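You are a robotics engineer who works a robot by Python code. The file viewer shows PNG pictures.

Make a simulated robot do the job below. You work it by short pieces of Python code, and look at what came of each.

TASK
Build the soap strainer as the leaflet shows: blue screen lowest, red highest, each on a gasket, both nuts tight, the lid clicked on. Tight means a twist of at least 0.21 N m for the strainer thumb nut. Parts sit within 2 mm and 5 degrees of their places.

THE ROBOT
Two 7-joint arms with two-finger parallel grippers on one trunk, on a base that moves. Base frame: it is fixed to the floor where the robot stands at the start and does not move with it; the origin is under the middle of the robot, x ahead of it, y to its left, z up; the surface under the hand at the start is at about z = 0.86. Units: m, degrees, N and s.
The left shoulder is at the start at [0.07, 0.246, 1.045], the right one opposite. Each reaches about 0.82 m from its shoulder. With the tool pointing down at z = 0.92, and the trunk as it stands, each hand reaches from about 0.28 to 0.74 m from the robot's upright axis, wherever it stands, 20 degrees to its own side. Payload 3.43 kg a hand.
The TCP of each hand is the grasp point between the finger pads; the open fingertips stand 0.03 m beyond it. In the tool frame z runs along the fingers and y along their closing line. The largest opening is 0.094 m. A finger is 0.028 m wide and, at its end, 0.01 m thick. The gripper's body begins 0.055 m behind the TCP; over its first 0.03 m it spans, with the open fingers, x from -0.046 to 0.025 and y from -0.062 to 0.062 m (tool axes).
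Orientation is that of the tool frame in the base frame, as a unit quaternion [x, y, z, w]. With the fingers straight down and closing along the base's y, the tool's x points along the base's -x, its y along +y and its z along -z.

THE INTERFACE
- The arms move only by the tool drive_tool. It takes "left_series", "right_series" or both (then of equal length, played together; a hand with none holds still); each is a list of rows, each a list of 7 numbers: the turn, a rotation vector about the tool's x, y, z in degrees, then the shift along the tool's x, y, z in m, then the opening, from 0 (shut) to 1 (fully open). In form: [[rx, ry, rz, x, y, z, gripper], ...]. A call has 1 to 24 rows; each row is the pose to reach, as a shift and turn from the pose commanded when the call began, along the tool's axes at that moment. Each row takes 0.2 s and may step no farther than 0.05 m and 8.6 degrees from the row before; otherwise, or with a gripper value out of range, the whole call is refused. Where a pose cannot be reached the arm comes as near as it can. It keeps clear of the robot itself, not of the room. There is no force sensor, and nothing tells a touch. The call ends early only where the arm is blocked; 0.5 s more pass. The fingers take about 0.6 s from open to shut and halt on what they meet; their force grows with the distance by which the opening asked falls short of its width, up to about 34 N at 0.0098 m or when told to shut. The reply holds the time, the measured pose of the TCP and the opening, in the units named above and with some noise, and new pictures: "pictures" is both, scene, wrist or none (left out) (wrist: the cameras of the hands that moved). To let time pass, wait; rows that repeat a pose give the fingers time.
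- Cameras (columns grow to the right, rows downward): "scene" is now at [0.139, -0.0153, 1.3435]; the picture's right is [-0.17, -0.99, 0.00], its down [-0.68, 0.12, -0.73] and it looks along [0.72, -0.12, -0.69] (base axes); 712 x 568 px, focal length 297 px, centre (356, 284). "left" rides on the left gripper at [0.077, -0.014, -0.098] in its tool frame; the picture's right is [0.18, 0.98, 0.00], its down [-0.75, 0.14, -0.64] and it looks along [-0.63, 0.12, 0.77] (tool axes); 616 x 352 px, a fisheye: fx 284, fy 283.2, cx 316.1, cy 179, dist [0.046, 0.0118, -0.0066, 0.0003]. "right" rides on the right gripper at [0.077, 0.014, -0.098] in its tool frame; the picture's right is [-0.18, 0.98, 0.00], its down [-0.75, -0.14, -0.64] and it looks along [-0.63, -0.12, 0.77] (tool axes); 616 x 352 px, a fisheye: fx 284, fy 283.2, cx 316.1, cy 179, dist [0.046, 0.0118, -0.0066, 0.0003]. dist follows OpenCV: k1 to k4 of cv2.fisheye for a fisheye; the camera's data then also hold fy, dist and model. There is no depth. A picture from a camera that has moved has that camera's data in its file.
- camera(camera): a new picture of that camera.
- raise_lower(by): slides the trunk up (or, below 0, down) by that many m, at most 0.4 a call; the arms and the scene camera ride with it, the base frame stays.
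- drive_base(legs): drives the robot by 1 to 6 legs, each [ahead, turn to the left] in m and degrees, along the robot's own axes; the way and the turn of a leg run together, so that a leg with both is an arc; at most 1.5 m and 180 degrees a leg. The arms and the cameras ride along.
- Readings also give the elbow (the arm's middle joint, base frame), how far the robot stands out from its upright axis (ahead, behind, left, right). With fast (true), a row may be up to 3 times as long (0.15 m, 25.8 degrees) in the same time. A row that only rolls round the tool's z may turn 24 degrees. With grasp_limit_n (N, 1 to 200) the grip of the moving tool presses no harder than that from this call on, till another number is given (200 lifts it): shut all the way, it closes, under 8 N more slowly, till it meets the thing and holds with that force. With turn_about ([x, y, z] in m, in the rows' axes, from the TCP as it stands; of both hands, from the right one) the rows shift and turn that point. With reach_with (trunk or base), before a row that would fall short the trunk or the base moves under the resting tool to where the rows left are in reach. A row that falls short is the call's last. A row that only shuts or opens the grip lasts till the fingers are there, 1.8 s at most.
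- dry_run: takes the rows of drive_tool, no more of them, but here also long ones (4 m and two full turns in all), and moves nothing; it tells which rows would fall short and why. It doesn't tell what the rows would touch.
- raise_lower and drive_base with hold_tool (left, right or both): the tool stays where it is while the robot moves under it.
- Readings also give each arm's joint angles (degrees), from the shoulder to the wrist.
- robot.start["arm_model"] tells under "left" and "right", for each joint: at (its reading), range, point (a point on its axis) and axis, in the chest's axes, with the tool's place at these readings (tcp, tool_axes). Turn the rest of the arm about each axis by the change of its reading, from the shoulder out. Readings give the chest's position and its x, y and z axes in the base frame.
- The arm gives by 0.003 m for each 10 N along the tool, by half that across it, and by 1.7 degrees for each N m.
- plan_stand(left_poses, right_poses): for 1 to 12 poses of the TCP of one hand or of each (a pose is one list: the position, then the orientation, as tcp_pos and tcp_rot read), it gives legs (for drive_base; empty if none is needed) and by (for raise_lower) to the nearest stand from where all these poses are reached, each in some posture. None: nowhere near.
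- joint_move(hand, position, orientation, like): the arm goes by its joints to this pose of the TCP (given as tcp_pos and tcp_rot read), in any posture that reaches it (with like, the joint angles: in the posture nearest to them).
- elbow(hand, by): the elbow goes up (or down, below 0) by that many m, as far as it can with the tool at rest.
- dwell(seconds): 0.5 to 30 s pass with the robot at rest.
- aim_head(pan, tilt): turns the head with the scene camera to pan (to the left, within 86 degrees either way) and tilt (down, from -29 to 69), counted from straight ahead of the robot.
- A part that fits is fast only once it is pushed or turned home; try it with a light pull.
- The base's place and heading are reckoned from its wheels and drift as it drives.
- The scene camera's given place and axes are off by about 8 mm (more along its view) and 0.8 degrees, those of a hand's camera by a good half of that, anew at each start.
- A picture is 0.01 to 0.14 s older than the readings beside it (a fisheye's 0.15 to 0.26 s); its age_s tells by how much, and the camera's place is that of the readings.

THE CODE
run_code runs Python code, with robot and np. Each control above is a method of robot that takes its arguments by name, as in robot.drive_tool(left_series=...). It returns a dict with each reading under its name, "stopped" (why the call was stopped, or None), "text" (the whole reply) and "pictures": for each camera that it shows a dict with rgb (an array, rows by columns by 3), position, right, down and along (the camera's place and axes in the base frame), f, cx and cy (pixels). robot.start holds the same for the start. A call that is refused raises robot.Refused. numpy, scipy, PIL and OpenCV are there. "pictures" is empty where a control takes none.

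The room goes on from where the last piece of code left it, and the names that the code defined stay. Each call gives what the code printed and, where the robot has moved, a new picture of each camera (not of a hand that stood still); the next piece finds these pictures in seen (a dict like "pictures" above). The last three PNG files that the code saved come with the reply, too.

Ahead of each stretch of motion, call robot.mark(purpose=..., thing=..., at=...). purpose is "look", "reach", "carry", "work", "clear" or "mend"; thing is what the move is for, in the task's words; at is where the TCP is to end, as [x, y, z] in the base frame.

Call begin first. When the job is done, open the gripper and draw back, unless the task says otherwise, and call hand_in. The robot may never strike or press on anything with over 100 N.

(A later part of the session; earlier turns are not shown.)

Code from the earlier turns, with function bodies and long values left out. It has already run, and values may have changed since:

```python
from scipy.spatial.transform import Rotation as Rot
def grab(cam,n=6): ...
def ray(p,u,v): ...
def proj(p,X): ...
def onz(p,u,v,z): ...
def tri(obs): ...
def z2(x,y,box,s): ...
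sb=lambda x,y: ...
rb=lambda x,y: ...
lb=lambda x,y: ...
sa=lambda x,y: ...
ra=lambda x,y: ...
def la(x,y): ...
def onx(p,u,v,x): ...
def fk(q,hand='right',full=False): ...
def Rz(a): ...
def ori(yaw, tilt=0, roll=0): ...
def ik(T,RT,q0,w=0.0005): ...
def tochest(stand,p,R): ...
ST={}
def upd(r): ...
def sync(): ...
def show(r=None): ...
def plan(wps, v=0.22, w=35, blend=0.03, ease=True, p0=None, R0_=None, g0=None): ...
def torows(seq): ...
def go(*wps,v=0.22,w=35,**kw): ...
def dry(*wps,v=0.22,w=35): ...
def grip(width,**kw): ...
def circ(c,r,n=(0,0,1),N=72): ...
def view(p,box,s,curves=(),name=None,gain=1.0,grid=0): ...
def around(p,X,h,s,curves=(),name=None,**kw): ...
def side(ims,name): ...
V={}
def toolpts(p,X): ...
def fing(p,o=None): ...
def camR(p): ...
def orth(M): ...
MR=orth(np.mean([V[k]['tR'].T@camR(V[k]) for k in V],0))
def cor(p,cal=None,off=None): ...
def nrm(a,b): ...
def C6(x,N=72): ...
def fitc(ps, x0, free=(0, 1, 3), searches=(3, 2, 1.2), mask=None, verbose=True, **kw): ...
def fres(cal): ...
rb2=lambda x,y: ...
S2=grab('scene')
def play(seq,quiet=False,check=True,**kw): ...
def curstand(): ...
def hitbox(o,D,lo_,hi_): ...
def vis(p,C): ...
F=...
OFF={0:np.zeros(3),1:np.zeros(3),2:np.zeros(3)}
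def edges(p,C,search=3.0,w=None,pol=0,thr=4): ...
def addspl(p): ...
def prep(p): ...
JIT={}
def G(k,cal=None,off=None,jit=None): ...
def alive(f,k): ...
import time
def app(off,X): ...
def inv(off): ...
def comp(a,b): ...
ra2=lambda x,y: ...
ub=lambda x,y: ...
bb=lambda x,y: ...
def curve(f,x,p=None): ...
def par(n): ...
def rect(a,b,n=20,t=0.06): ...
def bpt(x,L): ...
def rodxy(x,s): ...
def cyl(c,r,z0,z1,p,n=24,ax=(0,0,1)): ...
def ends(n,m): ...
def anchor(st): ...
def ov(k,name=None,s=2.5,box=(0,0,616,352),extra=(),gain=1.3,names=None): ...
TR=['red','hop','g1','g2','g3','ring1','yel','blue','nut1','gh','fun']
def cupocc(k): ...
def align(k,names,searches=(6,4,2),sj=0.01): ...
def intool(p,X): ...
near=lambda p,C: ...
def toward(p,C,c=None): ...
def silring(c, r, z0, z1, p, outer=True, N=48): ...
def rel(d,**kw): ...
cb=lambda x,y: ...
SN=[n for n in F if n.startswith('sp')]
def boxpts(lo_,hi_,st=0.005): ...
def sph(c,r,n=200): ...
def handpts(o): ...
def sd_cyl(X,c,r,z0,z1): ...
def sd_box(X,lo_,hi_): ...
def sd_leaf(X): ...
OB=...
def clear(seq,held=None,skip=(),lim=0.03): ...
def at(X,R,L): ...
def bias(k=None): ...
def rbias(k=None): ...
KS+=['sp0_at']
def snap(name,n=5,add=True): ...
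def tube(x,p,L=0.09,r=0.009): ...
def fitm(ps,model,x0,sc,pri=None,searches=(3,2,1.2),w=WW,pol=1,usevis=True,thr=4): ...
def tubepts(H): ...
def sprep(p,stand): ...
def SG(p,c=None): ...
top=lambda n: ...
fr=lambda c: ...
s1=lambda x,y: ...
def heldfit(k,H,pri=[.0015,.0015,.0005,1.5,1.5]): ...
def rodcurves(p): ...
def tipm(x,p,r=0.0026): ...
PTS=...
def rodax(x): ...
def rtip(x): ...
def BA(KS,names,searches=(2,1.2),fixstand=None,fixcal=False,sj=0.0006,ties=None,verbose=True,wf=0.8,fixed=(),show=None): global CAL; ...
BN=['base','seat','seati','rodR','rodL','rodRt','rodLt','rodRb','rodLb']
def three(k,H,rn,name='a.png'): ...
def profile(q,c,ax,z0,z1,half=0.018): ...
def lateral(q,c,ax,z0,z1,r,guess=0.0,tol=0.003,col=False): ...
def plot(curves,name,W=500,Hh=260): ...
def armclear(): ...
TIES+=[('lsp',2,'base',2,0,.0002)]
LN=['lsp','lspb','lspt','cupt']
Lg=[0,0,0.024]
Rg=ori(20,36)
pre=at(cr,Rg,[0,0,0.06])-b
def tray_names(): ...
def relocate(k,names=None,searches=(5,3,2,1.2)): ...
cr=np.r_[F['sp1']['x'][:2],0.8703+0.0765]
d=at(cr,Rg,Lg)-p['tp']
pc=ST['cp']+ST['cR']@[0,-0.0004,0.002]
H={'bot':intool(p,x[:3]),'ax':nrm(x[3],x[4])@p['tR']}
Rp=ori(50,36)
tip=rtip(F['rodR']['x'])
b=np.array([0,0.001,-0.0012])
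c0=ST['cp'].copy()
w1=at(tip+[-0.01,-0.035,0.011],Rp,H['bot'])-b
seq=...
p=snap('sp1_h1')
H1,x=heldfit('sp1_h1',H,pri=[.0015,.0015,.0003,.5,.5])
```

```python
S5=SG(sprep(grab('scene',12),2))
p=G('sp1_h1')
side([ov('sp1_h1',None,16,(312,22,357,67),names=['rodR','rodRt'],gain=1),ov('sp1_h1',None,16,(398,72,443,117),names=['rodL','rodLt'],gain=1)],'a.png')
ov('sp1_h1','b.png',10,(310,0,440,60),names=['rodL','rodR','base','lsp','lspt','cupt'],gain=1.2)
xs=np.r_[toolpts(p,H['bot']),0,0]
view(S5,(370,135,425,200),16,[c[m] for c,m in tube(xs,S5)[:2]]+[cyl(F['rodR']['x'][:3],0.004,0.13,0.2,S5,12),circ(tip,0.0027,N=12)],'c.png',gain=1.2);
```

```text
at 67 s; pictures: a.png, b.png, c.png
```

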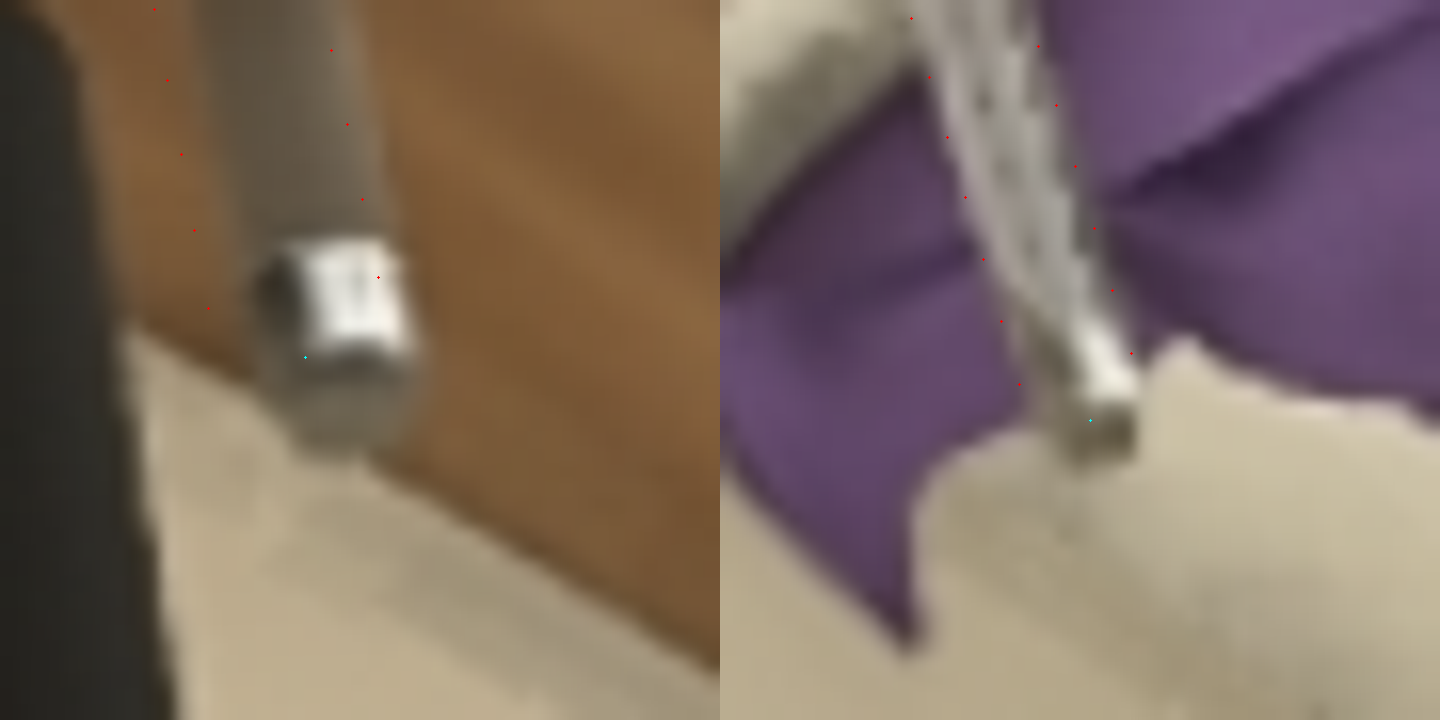

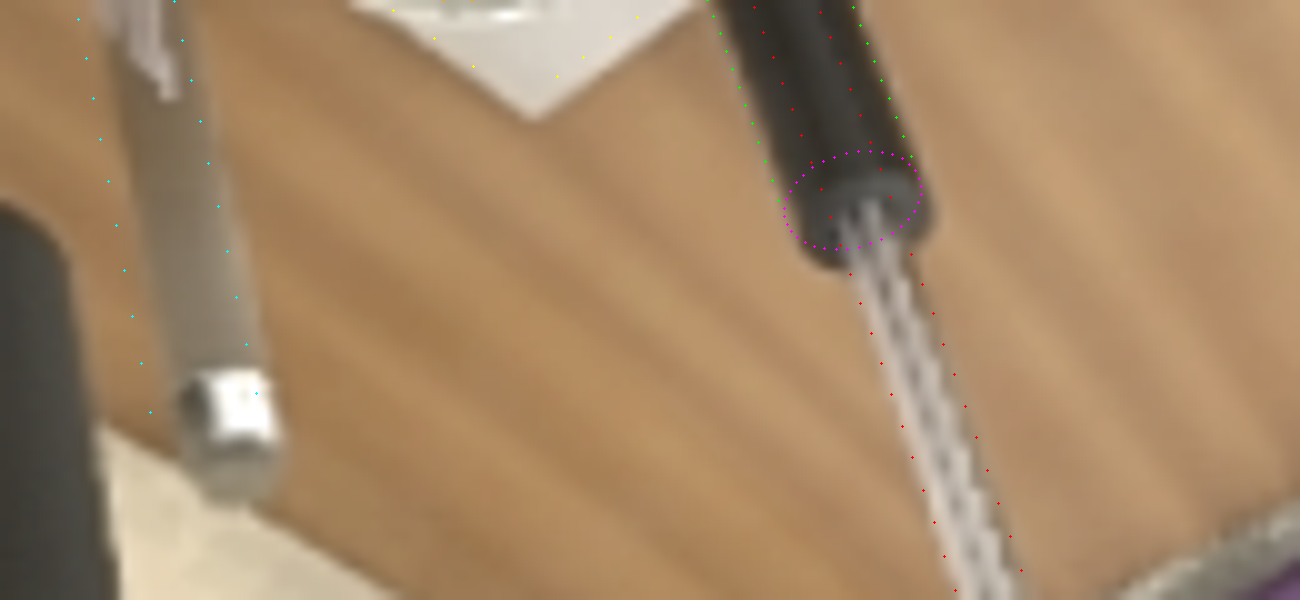

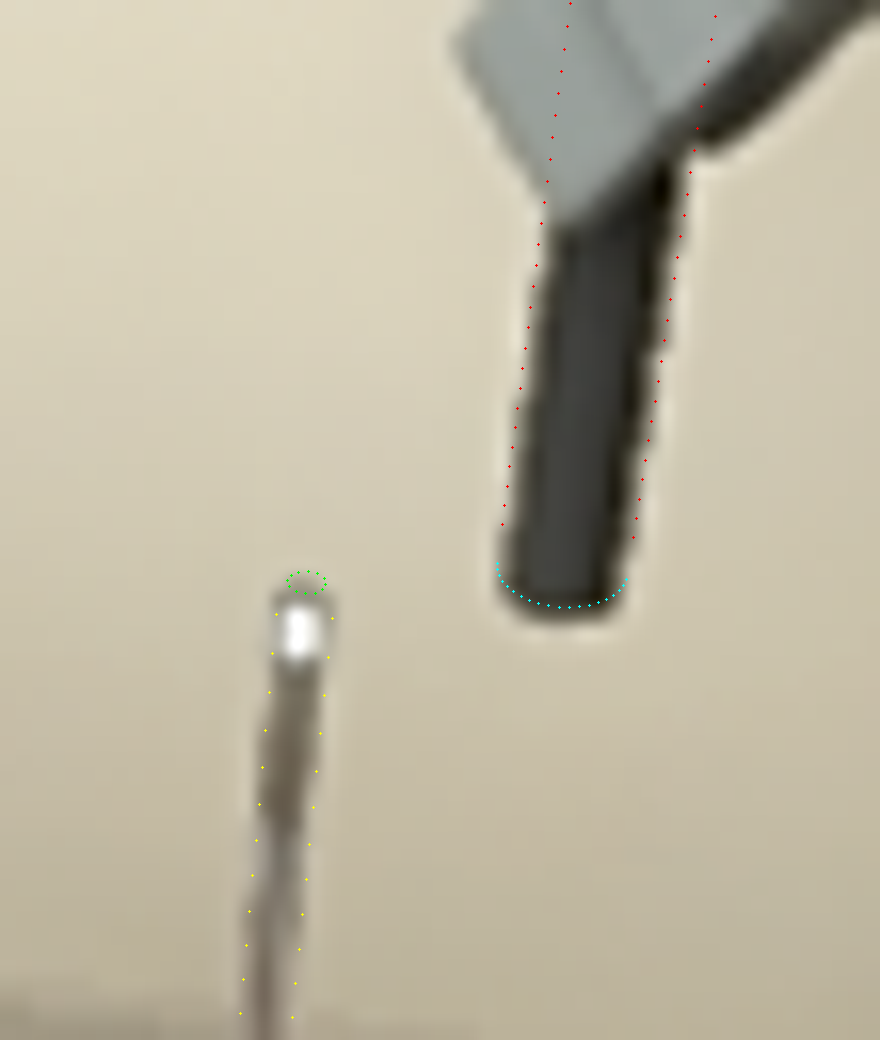

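```python
PTS['tipR']['sp1_h1']=z2(345,418,(312,22),16); PTS['tipL']['sp1_h1']=z2(1096-720,440,(398,72),16)
def avgrot(p):
    if p.get('avgr'): return
    dv=Rot.from_matrix(p['rR']@p['tR'].T).as_rotvec()*0.4; p['tR']=Rot.from_rotvec(dv).as_matrix()@p['tR']; p['avgr']=True; return dv
dd=[]
for k,p in V.items():
    dd.append(np.degrees(Rot.from_matrix(p['tR'].T@p['rR']).as_rotvec()))
print('reading-vs-camera rot (tool axes) mean',np.mean(dd,0),'sd',np.std(dd,0))
MR0=MR.copy()
for k,p in V.items():
    dv=avgrot(p)
    if k in JIT: JIT[k][3:]-=np.degrees(Rz(OFF[p.get('stand',0)][2])@dv)
_snap=snap
def snap(name,n=5,add=True):
    _snap(name,n,add); avgrot(V[name]); return G(name)
for p in V.values(): p['loose']=np.array([1,1,1,2,2,2])
def snap(name,n=5,add=True):
    _snap(name,n,add); avgrot(V[name]); V[name]['loose']=np.array([1,1,1,2,2,2]); return G(name)
for n in('rodR','rodL'): F[n]['pri']={3:(0,.0004),4:(0,.0004)}
JIT['sp1_h1']=np.array([0.001,-0.001,-0.0015,0,0,0])
F['rodL']['t1']='sp1_h1'; F['rodL']['mask']=lambda p,C:ends(40,2)&((C[:,2]>0.975)|(not p.get('lspon',False)))
for k in KS[KS.index('sp0_h2'):]: V[k]['lspon']=True
for k in('sp0_h2','sp0_h3'): KS.remove(k)
F['rodL']['no']=['sp0_h4']
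align('sp1_h1',['base','rodR','rodRt','rodLt','lsp','lspt'],searches=(3,2,1.2),sj=0.001)
t=time.time();BA(KS,TR+BN+SN+LN,searches=(2,1.2),show=['sp2','base','rodR','rodL','lsp','cupt','g1'],verbose=22);print(time.time()-t)
print(rtip(F['rodR']['x']),rtip(F['rodL']['x']))
ov('sp1_h1','b.png',10,(310,0,440,110),names=['rodL','rodR','base','lsp','lspt','cupt','rodRt','rodLt'],gain=1.2);
```

```text
reading-vs-camera rot (tool axes) mean [ 0.0476  0.0665 -0.0255] sd [0.0803 0.0873 0.0881]
align sp1_h1 [-1.  -2.7 -1.1] [('rodR', 13, 0.6), ('rodRt', 2, 0.54), ('rodLt', 2, 0.59), ('lsp', 16, 0.2), ('lspt', 14, 0.4)]
CAL [-0.0004 -0.0007 -0.0031 -0.2098 -0.5468  0.0723] sd [0.0002 0.0002 0.0003 0.0394 0.0425 0.0482] med 0.113
{0: array([-0.001 , -0.0193, -1.6122]), 1: array([-0.0008, -0.0192, -1.6705])}
  cup_at jit mm [-0.8  0.2  0.4] [0.06 0.02 0.01] true-cmd [ 1.4  0.2 -0.7] n 272
  cup_up jit mm [-0.3 -0.1 -0.1] [-0.02 -0.01 -0.  ] true-cmd [-12.3 -27.2 -11.6] n 619
  cup_up3 jit mm [0.2 0.2 1.5] [ 0.09 -0.05 -0.02] true-cmd [ 0.   0.3 -0.2] n 447
  cup_up4 jit mm [-0.2 -0.2  0.6] [ 0.   -0.02  0.02] true-cmd [-0.2  0.5 -1.7] n 413
  A0 jit mm [ 1.1  0.9 -0.3] [-0.   -0.02 -0.06] true-cmd [-11.7 -18.8  -0.7] n 413
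  base1 jit mm [-0.3 -0.5 -0. ] [-0.06 -0.02 -0.04] true-cmd [ 0.1  0.4 -1. ] n 279
  base2 jit mm [0.6 0.7 2.3] [0.06 0.12 0.09] true-cmd [1.5 0.8 0.6] n 196
  base3 jit mm [ 1.  -0.4  0.5] [ 0.01 -0.05 -0.01] true-cmd [-0.5  1.  -1.3] n 211
  base4 jit mm [ 0.5  1.1 -0.4] [-0.07 -0.01 -0.01] true-cmd [-0.5  1.5 -0.5] n 190
  base5 jit mm [-0.4  0.3  0.2] [-0.03 -0.   -0.01] true-cmd [-1.2  1.1 -2. ] n 241
  base6 jit mm [-0.4  0.3 -1.3] [ 0.07 -0.   -0.05] true-cmd [-1.2  0.3 -3. ] n 240
  sp0_pre jit mm [ 0.2  0.6 -1.3] [-0.03  0.05 -0.  ] true-cmd [ 0.8  0.3 -2.2] n 606
  sp0_at jit mm [-1.2 -0.6  0.8] [-0.04  0.01  0.  ] true-cmd [-0.8  0.9 -0.7] n 540
  sp0_grip jit mm [-0.1 -0.4 -0.6] [ 0.   -0.    0.01] true-cmd [ 0.8  0.9 -2.5] n 481
  sp0_grip2 jit mm [ 0.5 -0.4 -0.2] [-0.02  0.01 -0.04] true-cmd [-0.4  1.1 -2. ] n 471
  sp0_h1 jit mm [-0.3 -0.2 -0.4] [-0.02  0.02  0.  ] true-cmd [-0.   2.6 -1.3] n 18
  sp0_h4 jit mm [-0.1  0.8  0.5] [0.03 0.01 0.01] true-cmd [ 0.1  1.6 -1.5] n 43
  sp0_rel jit mm [-0.7 -0.2 -1. ] [ 0.01 -0.03 -0.01] true-cmd [-0.6  0.2 -2. ] n 141
  sp1_pre jit mm [ 0.8  0.3 -0.4] [0.05 0.03 0.06] true-cmd [ 0.6  0.6 -0.6] n 575
  sp1_at jit mm [-0.4  0.1  2. ] [0.   0.02 0.02] true-cmd [-1.4  0.5  0.8] n 559
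  sp1_grip jit mm [-0.7 -0.7 -1.2] [-0.03  0.04 -0.07] true-cmd [ 0.4  0.7 -1.3] n 486
  sp1_h1 jit mm [-0.4 -1.6 -1.2] [-0.06  0.03  0.03] true-cmd [ 1.2 -0.7 -2.1] n 69
  sp2 [ 0.8066 -0.1821  0.8706  0.0088  0.0903] sd mm [0.4 0.3 0.4] []
  base [ 0.8667  0.2317  0.8713 -0.3167  0.0598  0.0999  0.0682  0.004   0.2075] sd mm [0.3 0.3 0.3] []
  rodR [ 0.8664  0.1638  0.8713 -0.0001  0.0002  0.2057] sd mm [0.3 0.3 0.3] [('sp0_grip', 'rodRb', 0.6), ('sp0_grip2', 'rodRb', 0.5), ('sp1_h1', 'rodR', 0.81), ('sp1_h1', 'rodRt', 0.71)]
  rodL [0.8673 0.301  0.8713 0.0002 0.0003 0.2058] sd mm [0.4 0.5 0.4] [('start', 'rodL', 0.7), ('base3', 'rodLb', 0.59), ('base5', 'rodLb', 0.52)]
  lsp [0.8674 0.2998 0.8714 0.0088 0.0903] sd mm [0.4 0.4 0.4] [('sp0_rel', 'lspt', 0.68), ('sp1_h1', 'lspt', 0.5)]
  cupt [ 0.8654  0.2319  0.9441  0.0273 -0.6045 -0.4375] sd mm [0.3 0.3 0.3] []
  g1 [ 0.7894 -0.2987  0.8738  0.0262 -0.0289  0.0114] sd mm [0.5 0.4 0.5] []
5.973601341247559
[0.8664 0.1641 1.077 ] [0.8676 0.3013 1.077 ]
at 67 s; pictures: b.png
```

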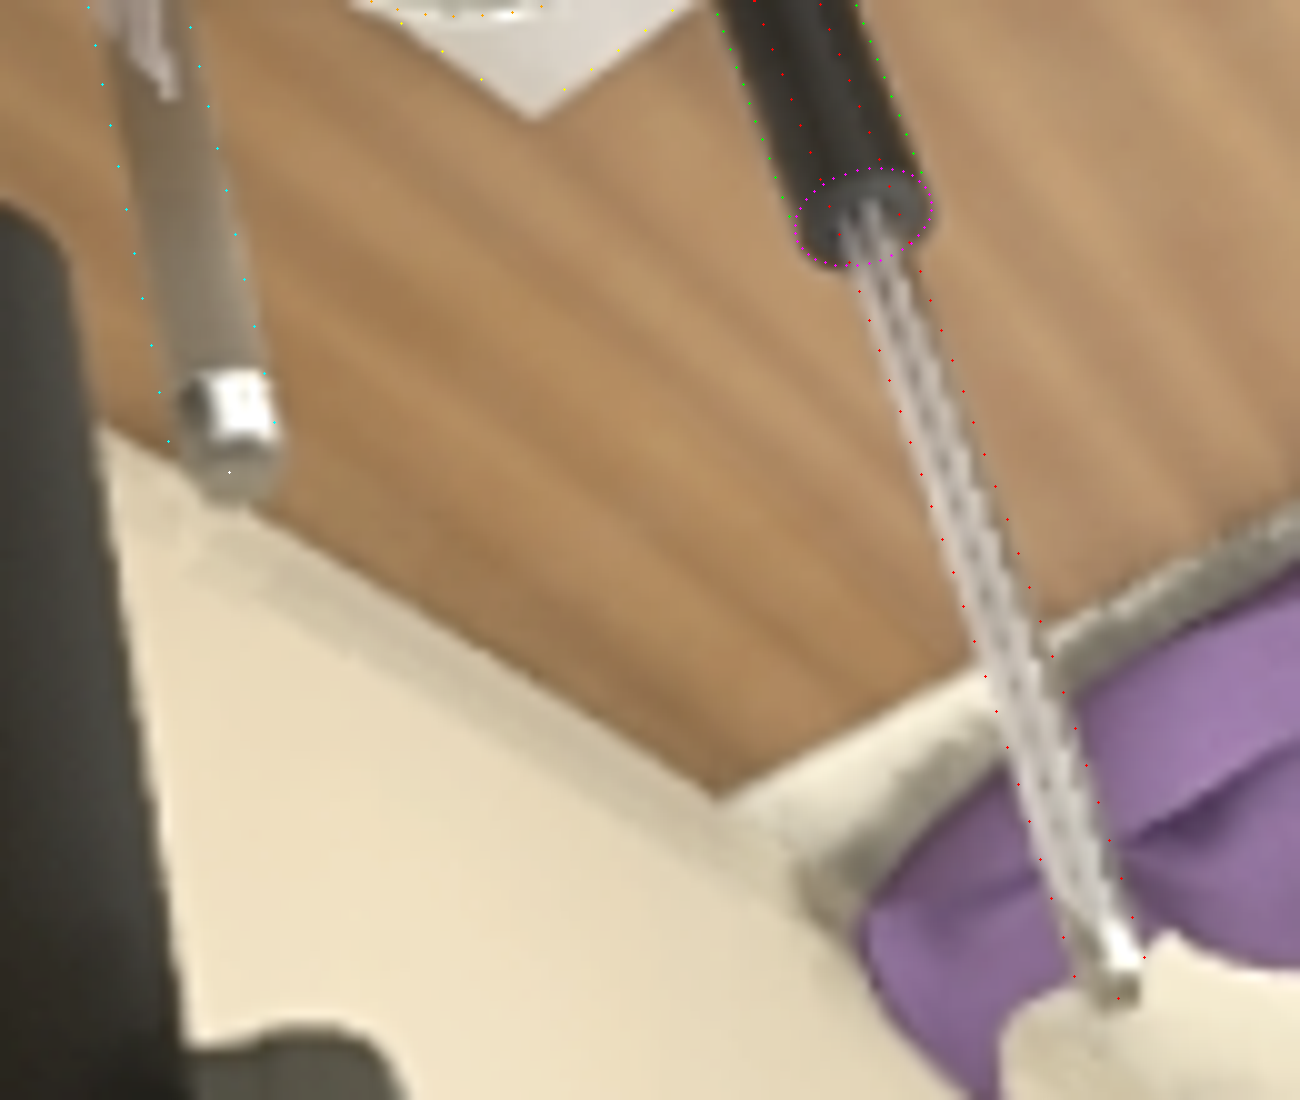

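```python
p=G('sp1_h1'); tip=rtip(F['rodR']['x']); t2=onz(p,*PTS['tipR']['sp1_h1'],tip[2]+0.0003); print(t2-tip)
H=H1
d=t2+[0,0,0.011]-toolpts(p,H['bot']); print(d)
rel(d,v=0.06)
p=snap('sp1_h2',n=8,add=False)
def check(k,H,rn,left=False):
    p=G(k); x=F[rn]['x']; B=toolpts(p,H['bot']); a=p['tR']@H['ax']; xs=np.r_[B,np.degrees(np.arctan(a[:2]/a[2]))]
    S=SG(sprep(grab('scene',12),ST['stand'])); ims=[];cv=[]; print('model offset mm',((B-rtip(x))*1000).round(2))
    cams=[('hand',p,22,16),('scene',S,17,16)]+([('left',sprep(grab('left',12),ST['stand']),17,16)] if left else [])
    for nm,q,h,s in cams:
        cs=[c[m] for c,m in tube(xs,q,0.0902,0.0088)[:2]]+[cyl(np.array(x[:3]),0.004,0.15,x[5]-0.004,q,12,rodax(x)),circ(rtip(x),0.0027,N=12)]
        ims.append(around(q,rtip(x)+[0,0,0.005],h,s,cs,gain=1.2))
        a_,wa,u,c1=lateral(q,rtip(x),[0,0,1],0.014,0.035,0.009,tol=0.007 if nm=='left' else 0.004); b,wb,u,c2=lateral(q,rtip(x),[0,0,1],*((-0.013,-0.009) if nm=='hand' else (-0.03,-0.012)),0.004,guess=a_,tol=0.0025,col=nm=='hand')
        print(nm,'tube',round(a_*1e3,1),round(wa*1e3,1),'rod',round(b*1e3,1),round(wb*1e3,1),'diff mm',round((a_-b)*1000,2),u); cv.append([c1,c2])
    side(ims,'a.png'); plot(cv,'b.png')
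check('sp1_h2',H,'rodR')
```

```text
[0.0002 0.0008 0.0003]
[0.0092 0.0377 0.0017]
t 68.0 stopped None tcp [0.8575 0.1578 1.1825] err mm [ 0.2  1.8 -1.6] deg [-0.06  0.14 -0.24] open 0.0163 q [150.3, -9.1, -44.2, 99.2, 83.8, -61.1, -60.6] elbow [0.4682, 0.0957, 1.4436] chest z 1.2031
sp1_h2 tcp [0.8574 0.1581 1.1819] vs cmd mm [ 0.   2.1 -2.3] [ 0.09  0.13 -0.13]
model offset mm [-0.78  3.82 11.11]
hand tube -3.4 17.5 rod -3.0 3.8 diff mm -0.35 [ 0.6772 -0.7358  0.    ]
scene tube -3.0 16.7 rod -0.6 7.9 diff mm -2.4 [ 0.0268 -0.9996  0.    ]
at 68 s; pictures: scene, right, a.png, b.png
```

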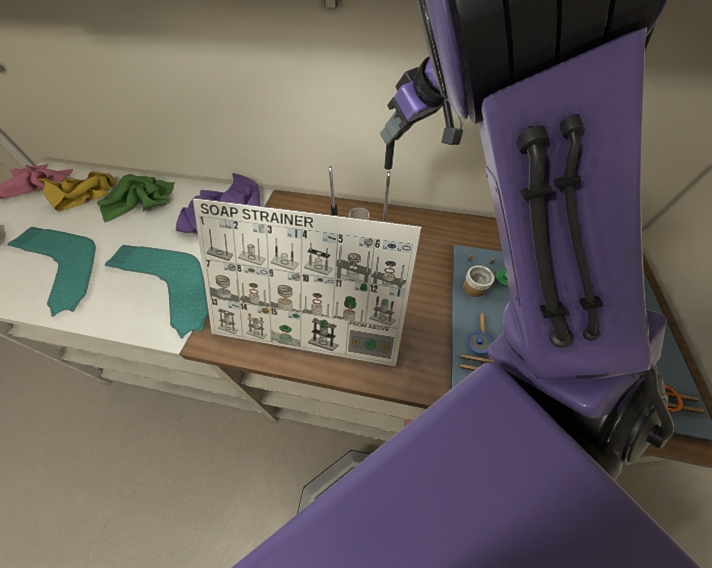

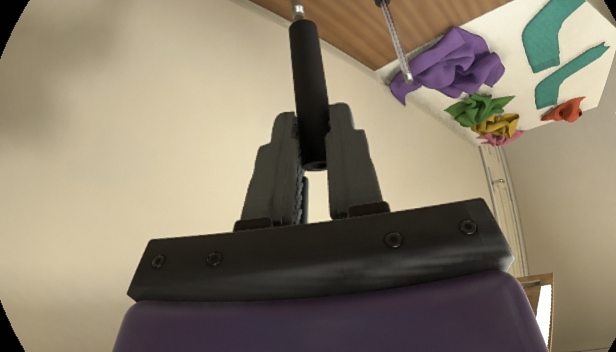

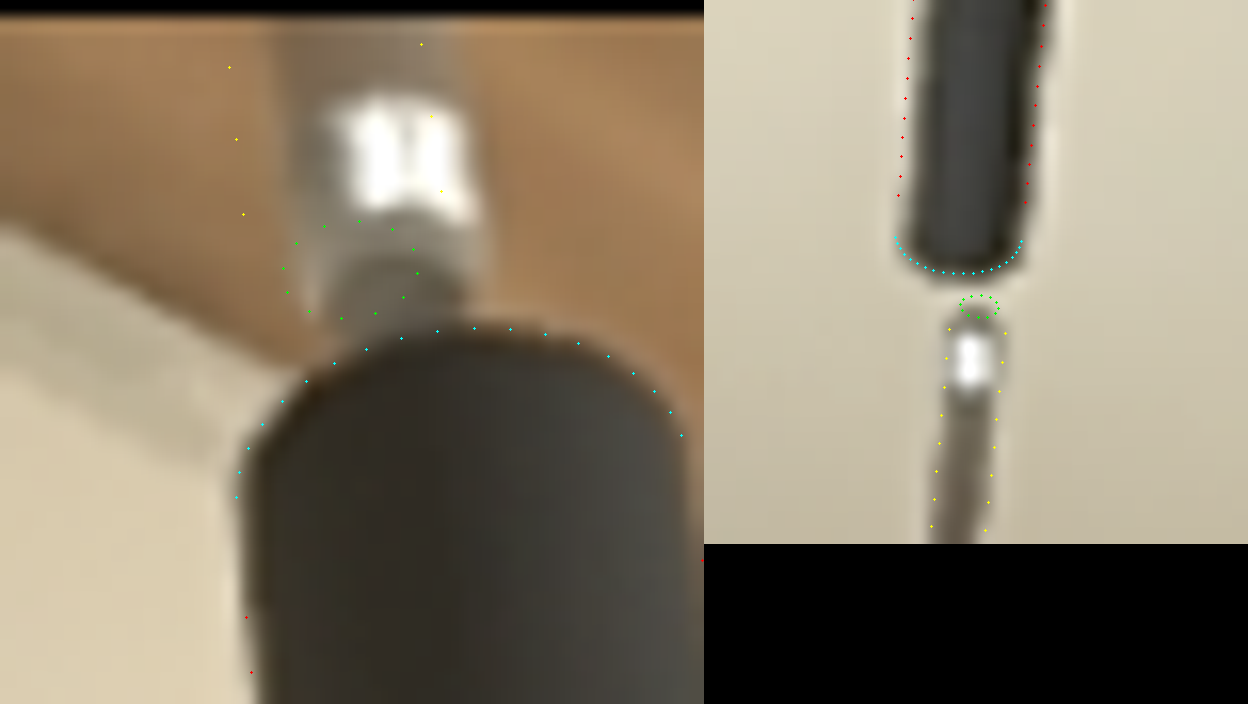

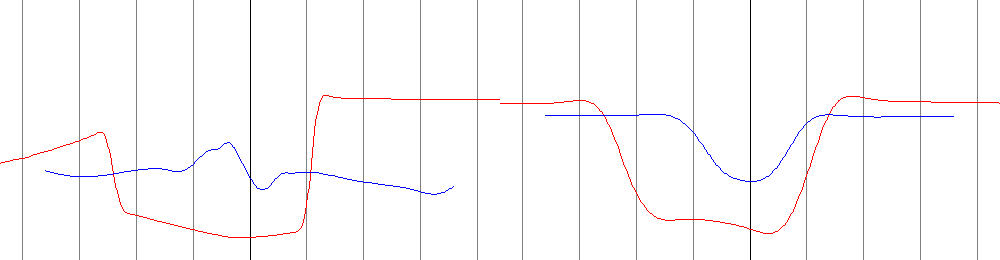

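```python
c0=ST['cp'].copy()
go((c0+[0.0003,-0.0021,-0.0065],),v=0.018)
p=snap('sp1_h3',n=8,add=False)
check('sp1_h3',H,'rodR')
```

```text
t 69.4 stopped None tcp [0.8568 0.1541 1.1756] err mm [-0.8  0.2 -2. ] deg [-0.06  0.14 -0.24] open 0.0163 q [149.5, -9.4, -44.6, 100.1, 85.4, -61.0, -62.2] elbow [0.4692, 0.1006, 1.4425] chest z 1.203
sp1_h3 tcp [0.8578 0.1547 1.1757] vs cmd mm [ 0.1  0.8 -1.9] [ 0.02  0.14 -0.21]
model offset mm [-0.37  0.3   4.99]
hand tube -0.5 17.8 rod -0.4 4.2 diff mm -0.1 [ 0.6916 -0.7222  0.    ]
scene tube -1.0 16.8 rod -0.2 7.4 diff mm -0.8 [ 0.027  -0.9996  0.    ]
at 69 s; pictures: scene, right, a.png, b.png
```

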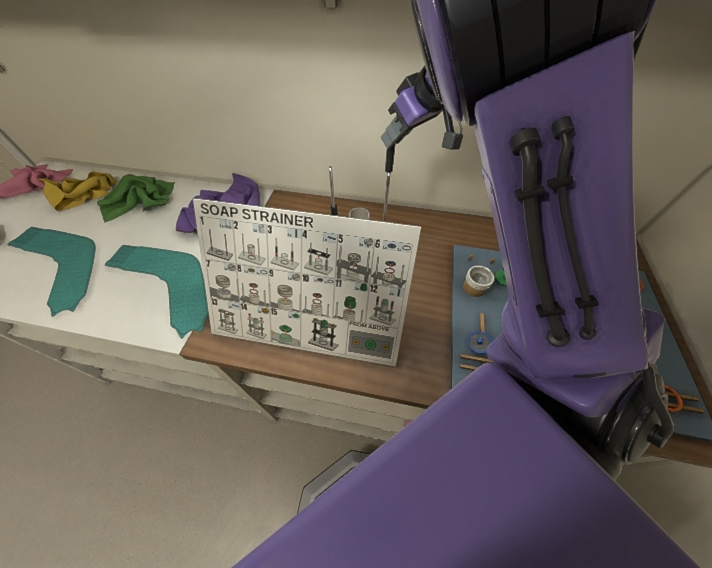

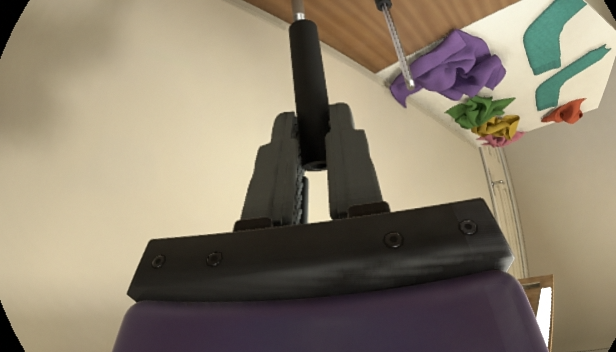

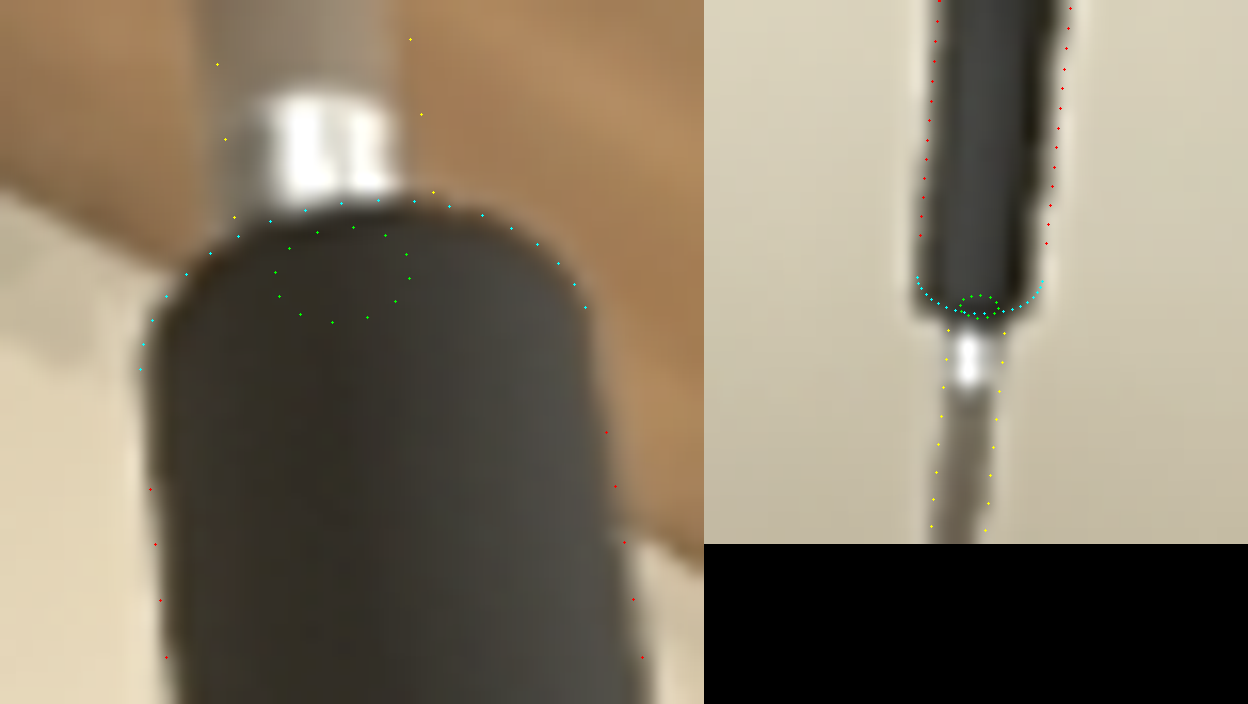

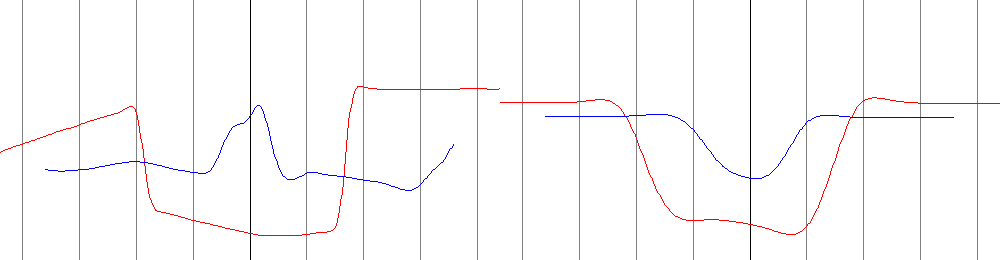

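```python
c0=ST['cp'].copy()
go((c0+[0.0008,-0.0006,-0.002],),(c0+[0.0008,-0.0006,-0.025],),v=0.025)
p=snap('sp1_h4',add=False)
H2,_=heldfit('sp1_h4',H,pri=[.003,.003,.003,2,2])
sh=np.linalg.norm(H2['bot']-H['bot'])
if sh<0.001:
    c0=ST['cp'].copy(); B=toolpts(p,H2['bot'])
    seq=plan([(c0+[0,0,0.8713+0.0015-B[2]],)],v=0.08); clear(seq,held=np.array([[0,0,0.]]),skip=['mat'])
    play(seq); armclear()
    p=snap('sp1_h5'); H2,x=heldfit('sp1_h5',H,pri=[.003,.003,.003,2,2])
    ov('sp1_h5','a.png',4,(200,0,560,240),extra=[c[m] for c,m in tube(x,p,0.0902,0.0088)],names=['rodL','rodR','base','cupt','seat'],gain=1.4);
```

```text
t 71.2 stopped None tcp [0.8587 0.1551 1.1508] err mm [ 0.3  1.8 -1.8] deg [-0.06  0.14 -0.24] open 0.0163 q [148.1, -8.1, -43.1, 101.6, 86.9, -57.7, -66.6] elbow [0.4787, 0.1002, 1.4419] chest z 1.203
sp1_h4 tcp [0.858  0.1551 1.1506] vs cmd mm [-0.4  1.8 -2. ] [ 0.11  0.16 -0.15]
fit [ 0.866   0.1646  1.0571  0.1311 -0.0694] sd [0.0002 0.0002 0.0004 0.7418 0.7185] n 63 med 0.1 inl 1.0
{'bot': array([ 0.0448, -0.0002,  0.083 ]), 'ax': array([-0.5873,  0.    , -0.8094])} shift mm [ 0.17  0.01 -0.34]
rows 14 clearances mm [(4, 'rodR', 'fingers', 13), (9, 'rodR', 'held', 13), (12, 'rodR', 'body', 13), (21, 'stack', 'fingers', 13)]
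t 74.5 stopped None tcp [0.8596 0.154  0.967 ] err mm [ 1.2  0.7 -1.3] deg [-0.06  0.14 -0.24] open 0.0163 q [129.6, 3.3, -33.1, 102.2, 110.5, -43.5, -101.9] elbow [0.5621, 0.1036, 1.3687] chest z 1.2051
forearm axis to leaflet mm 91 to lamp 200 q6 -43.5
sp1_h5 tcp [0.8588 0.1546 0.9667] vs cmd mm [ 0.3  1.3 -1.7] [ 0.16  0.13 -0.06]
fit [ 0.867   0.1642  0.8731  0.016  -0.035 ] sd [0.0003 0.0003 0.0004 0.7587 0.7497] n 57 med 0.1 inl 1.0
{'bot': array([ 0.0447, -0.0004,  0.0832]), 'ax': array([-0.5871,  0.002 , -0.8095])} shift mm [ 0.09 -0.19 -0.21]
at 74 s; pictures: scene, right, a.png
```

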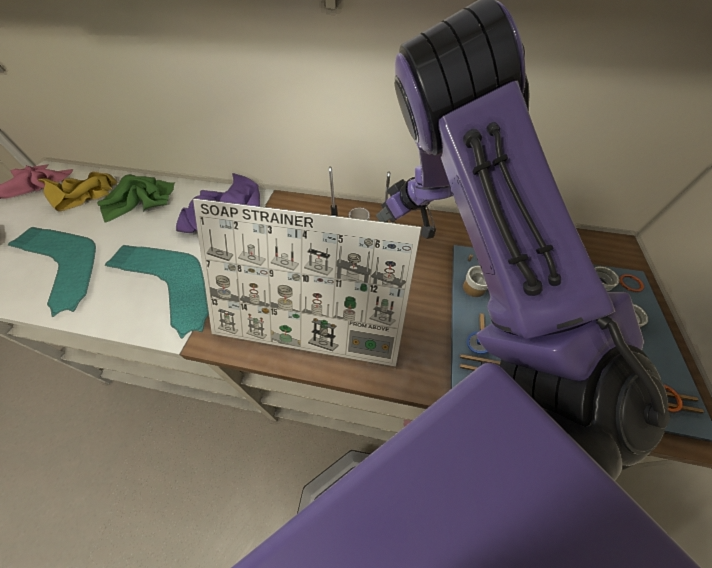

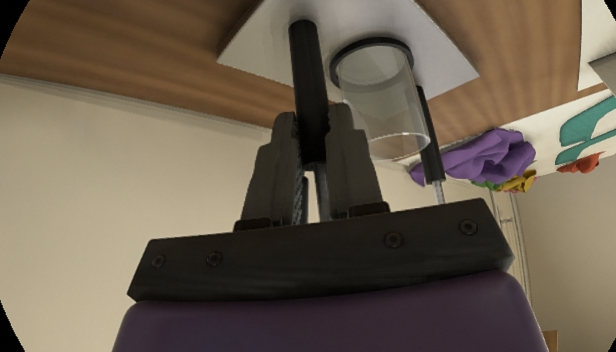

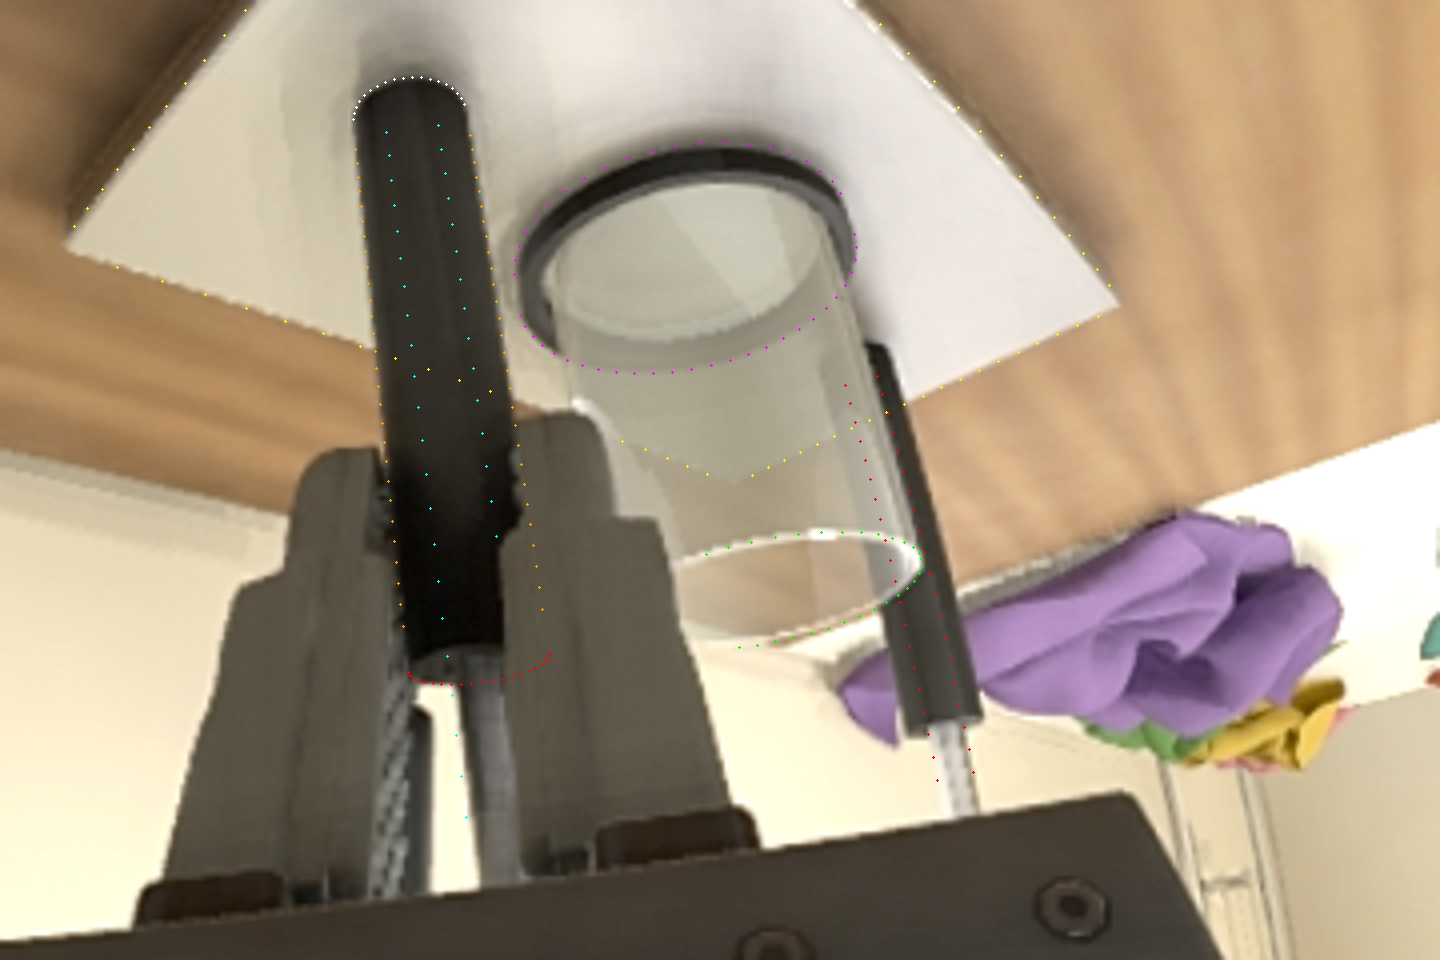

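```python
robot.mark(purpose='clear',thing='spacer',at=(ST['cp']-ST['cR'][:,2]*0.05).tolist())
pc=ST['cp']+[0,0,-0.001]
play([(pc,ST['cR'],0.0),(pc,ST['cR'],0.031/0.094)])
p=snap('sp1_rel'); V['sp1_rel']['lspon']=True; V['sp1_h5']['lspon']=True
F['rodR']['t1']='sp1_h1';F['rodRb']['t1']='sp1_h1'
align('sp1_rel',['base','seat','cupt','lsp','lspt'],searches=(3,2,1.2),sj=0.002); p=G('sp1_rel')
x=fitm(p,lambda x,p:tube(x,p,0.0902,0.0088),np.r_[F['rodR']['x'][:3],0,0],[1e-3]*3+[1,1],pri=[.001,.001,.003,.5,.5])
F['rsp']=dict(F['lsp'],x=np.r_[x[:2],0.8713,0.0088,0.0902],t0='sp1_rel')
for s in 'bt': F['rsp'+s]=dict(F['lsp'+s],link='rsp',t0='sp1_rel')
TIES+=[('rsp',2,'base',2,0,.0002)]; LN+=['rsp','rspb','rspt']; OB['rsp']=lambda X:sd_cyl(X,F['rsp']['x'],.009,.86,0.961)
# plate: cx,cy,cz(top face),yaw,tilt x,tilt y,halfW,halfL,d,big r,small r
def pR(x): return Rot.from_euler('y',x[4],degrees=True).as_matrix()@Rot.from_euler('x',-x[5],degrees=True).as_matrix()@Rz(x[3])
def ppt(x,L): return np.asarray(L,float)@pR(x).T+np.array(x[:3])
a,b=G('start'),G('A0')
print('L',tri([(a,)+z2(1073,99,(220,0),4),(b,)+z2(1151,114,(150,0),3)]),'R',onz(a,*z2(740,110,(220,0),4),0.881))
for n,uv in {'nearR':(688,37),'farR':(704,191),'nearL':(1105,25),'farL':(1110,178)}.items(): print(n,onz(a,*z2(*uv,(220,0),4),0.876),onz(a,*z2(*uv,(220,0),4),0.886))
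view(a,(380,0,520,60),11,[],'a.png',gain=2);view(b,(390,0,580,90),8,[],'b.png',gain=2);view(SG(S2),(225,225,345,300),12,[],'c.png',gain=2);
```

```text
t 75.1 stopped None tcp [0.8588 0.1531 0.965 ] err mm [ 0.4 -0.2 -2.3] deg [ 0.04  0.19 -0.21] open 0.0313 q [129.5, 3.4, -33.0, 102.1, 110.7, -43.4, -102.1] elbow [0.5659, 0.1041, 1.3677] chest z 1.2051
sp1_rel tcp [0.8586 0.154  0.9653] vs cmd mm [ 0.2  0.7 -2. ] [ 0.09  0.16 -0.13]
align sp1_rel [-0.1 -0.2 -0.1] [('base', 40, 0.29), ('seat', 37, 0.21), ('cupt', 18, 0.11), ('lsp', 38, 0.14), ('lspt', 13, 0.38)]
fit [ 0.8666  0.1633  0.8723 -0.0464 -0.0988] sd [0.0002 0.0002 0.0002 0.2892 0.2817] n 94 med 0.1 inl 0.99
L (array([ 0.4939, -0.088 ,  0.8842]), [array([-0., -0.]), array([0. , 0.1])]) R [ 0.4876 -0.2233  0.881 ]
nearR [ 0.459  -0.2384  0.876 ] [ 0.4574 -0.2407  0.886 ]
farR [ 0.5182 -0.2387  0.876 ] [ 0.5153 -0.241   0.886 ]
nearL [ 0.4667 -0.069   0.876 ] [ 0.4649 -0.0752  0.886 ]
farL [ 0.53   -0.0638  0.876 ] [ 0.5268 -0.0701  0.886 ]
at 75 s; pictures: scene, right, a.png, b.png, c.png
```

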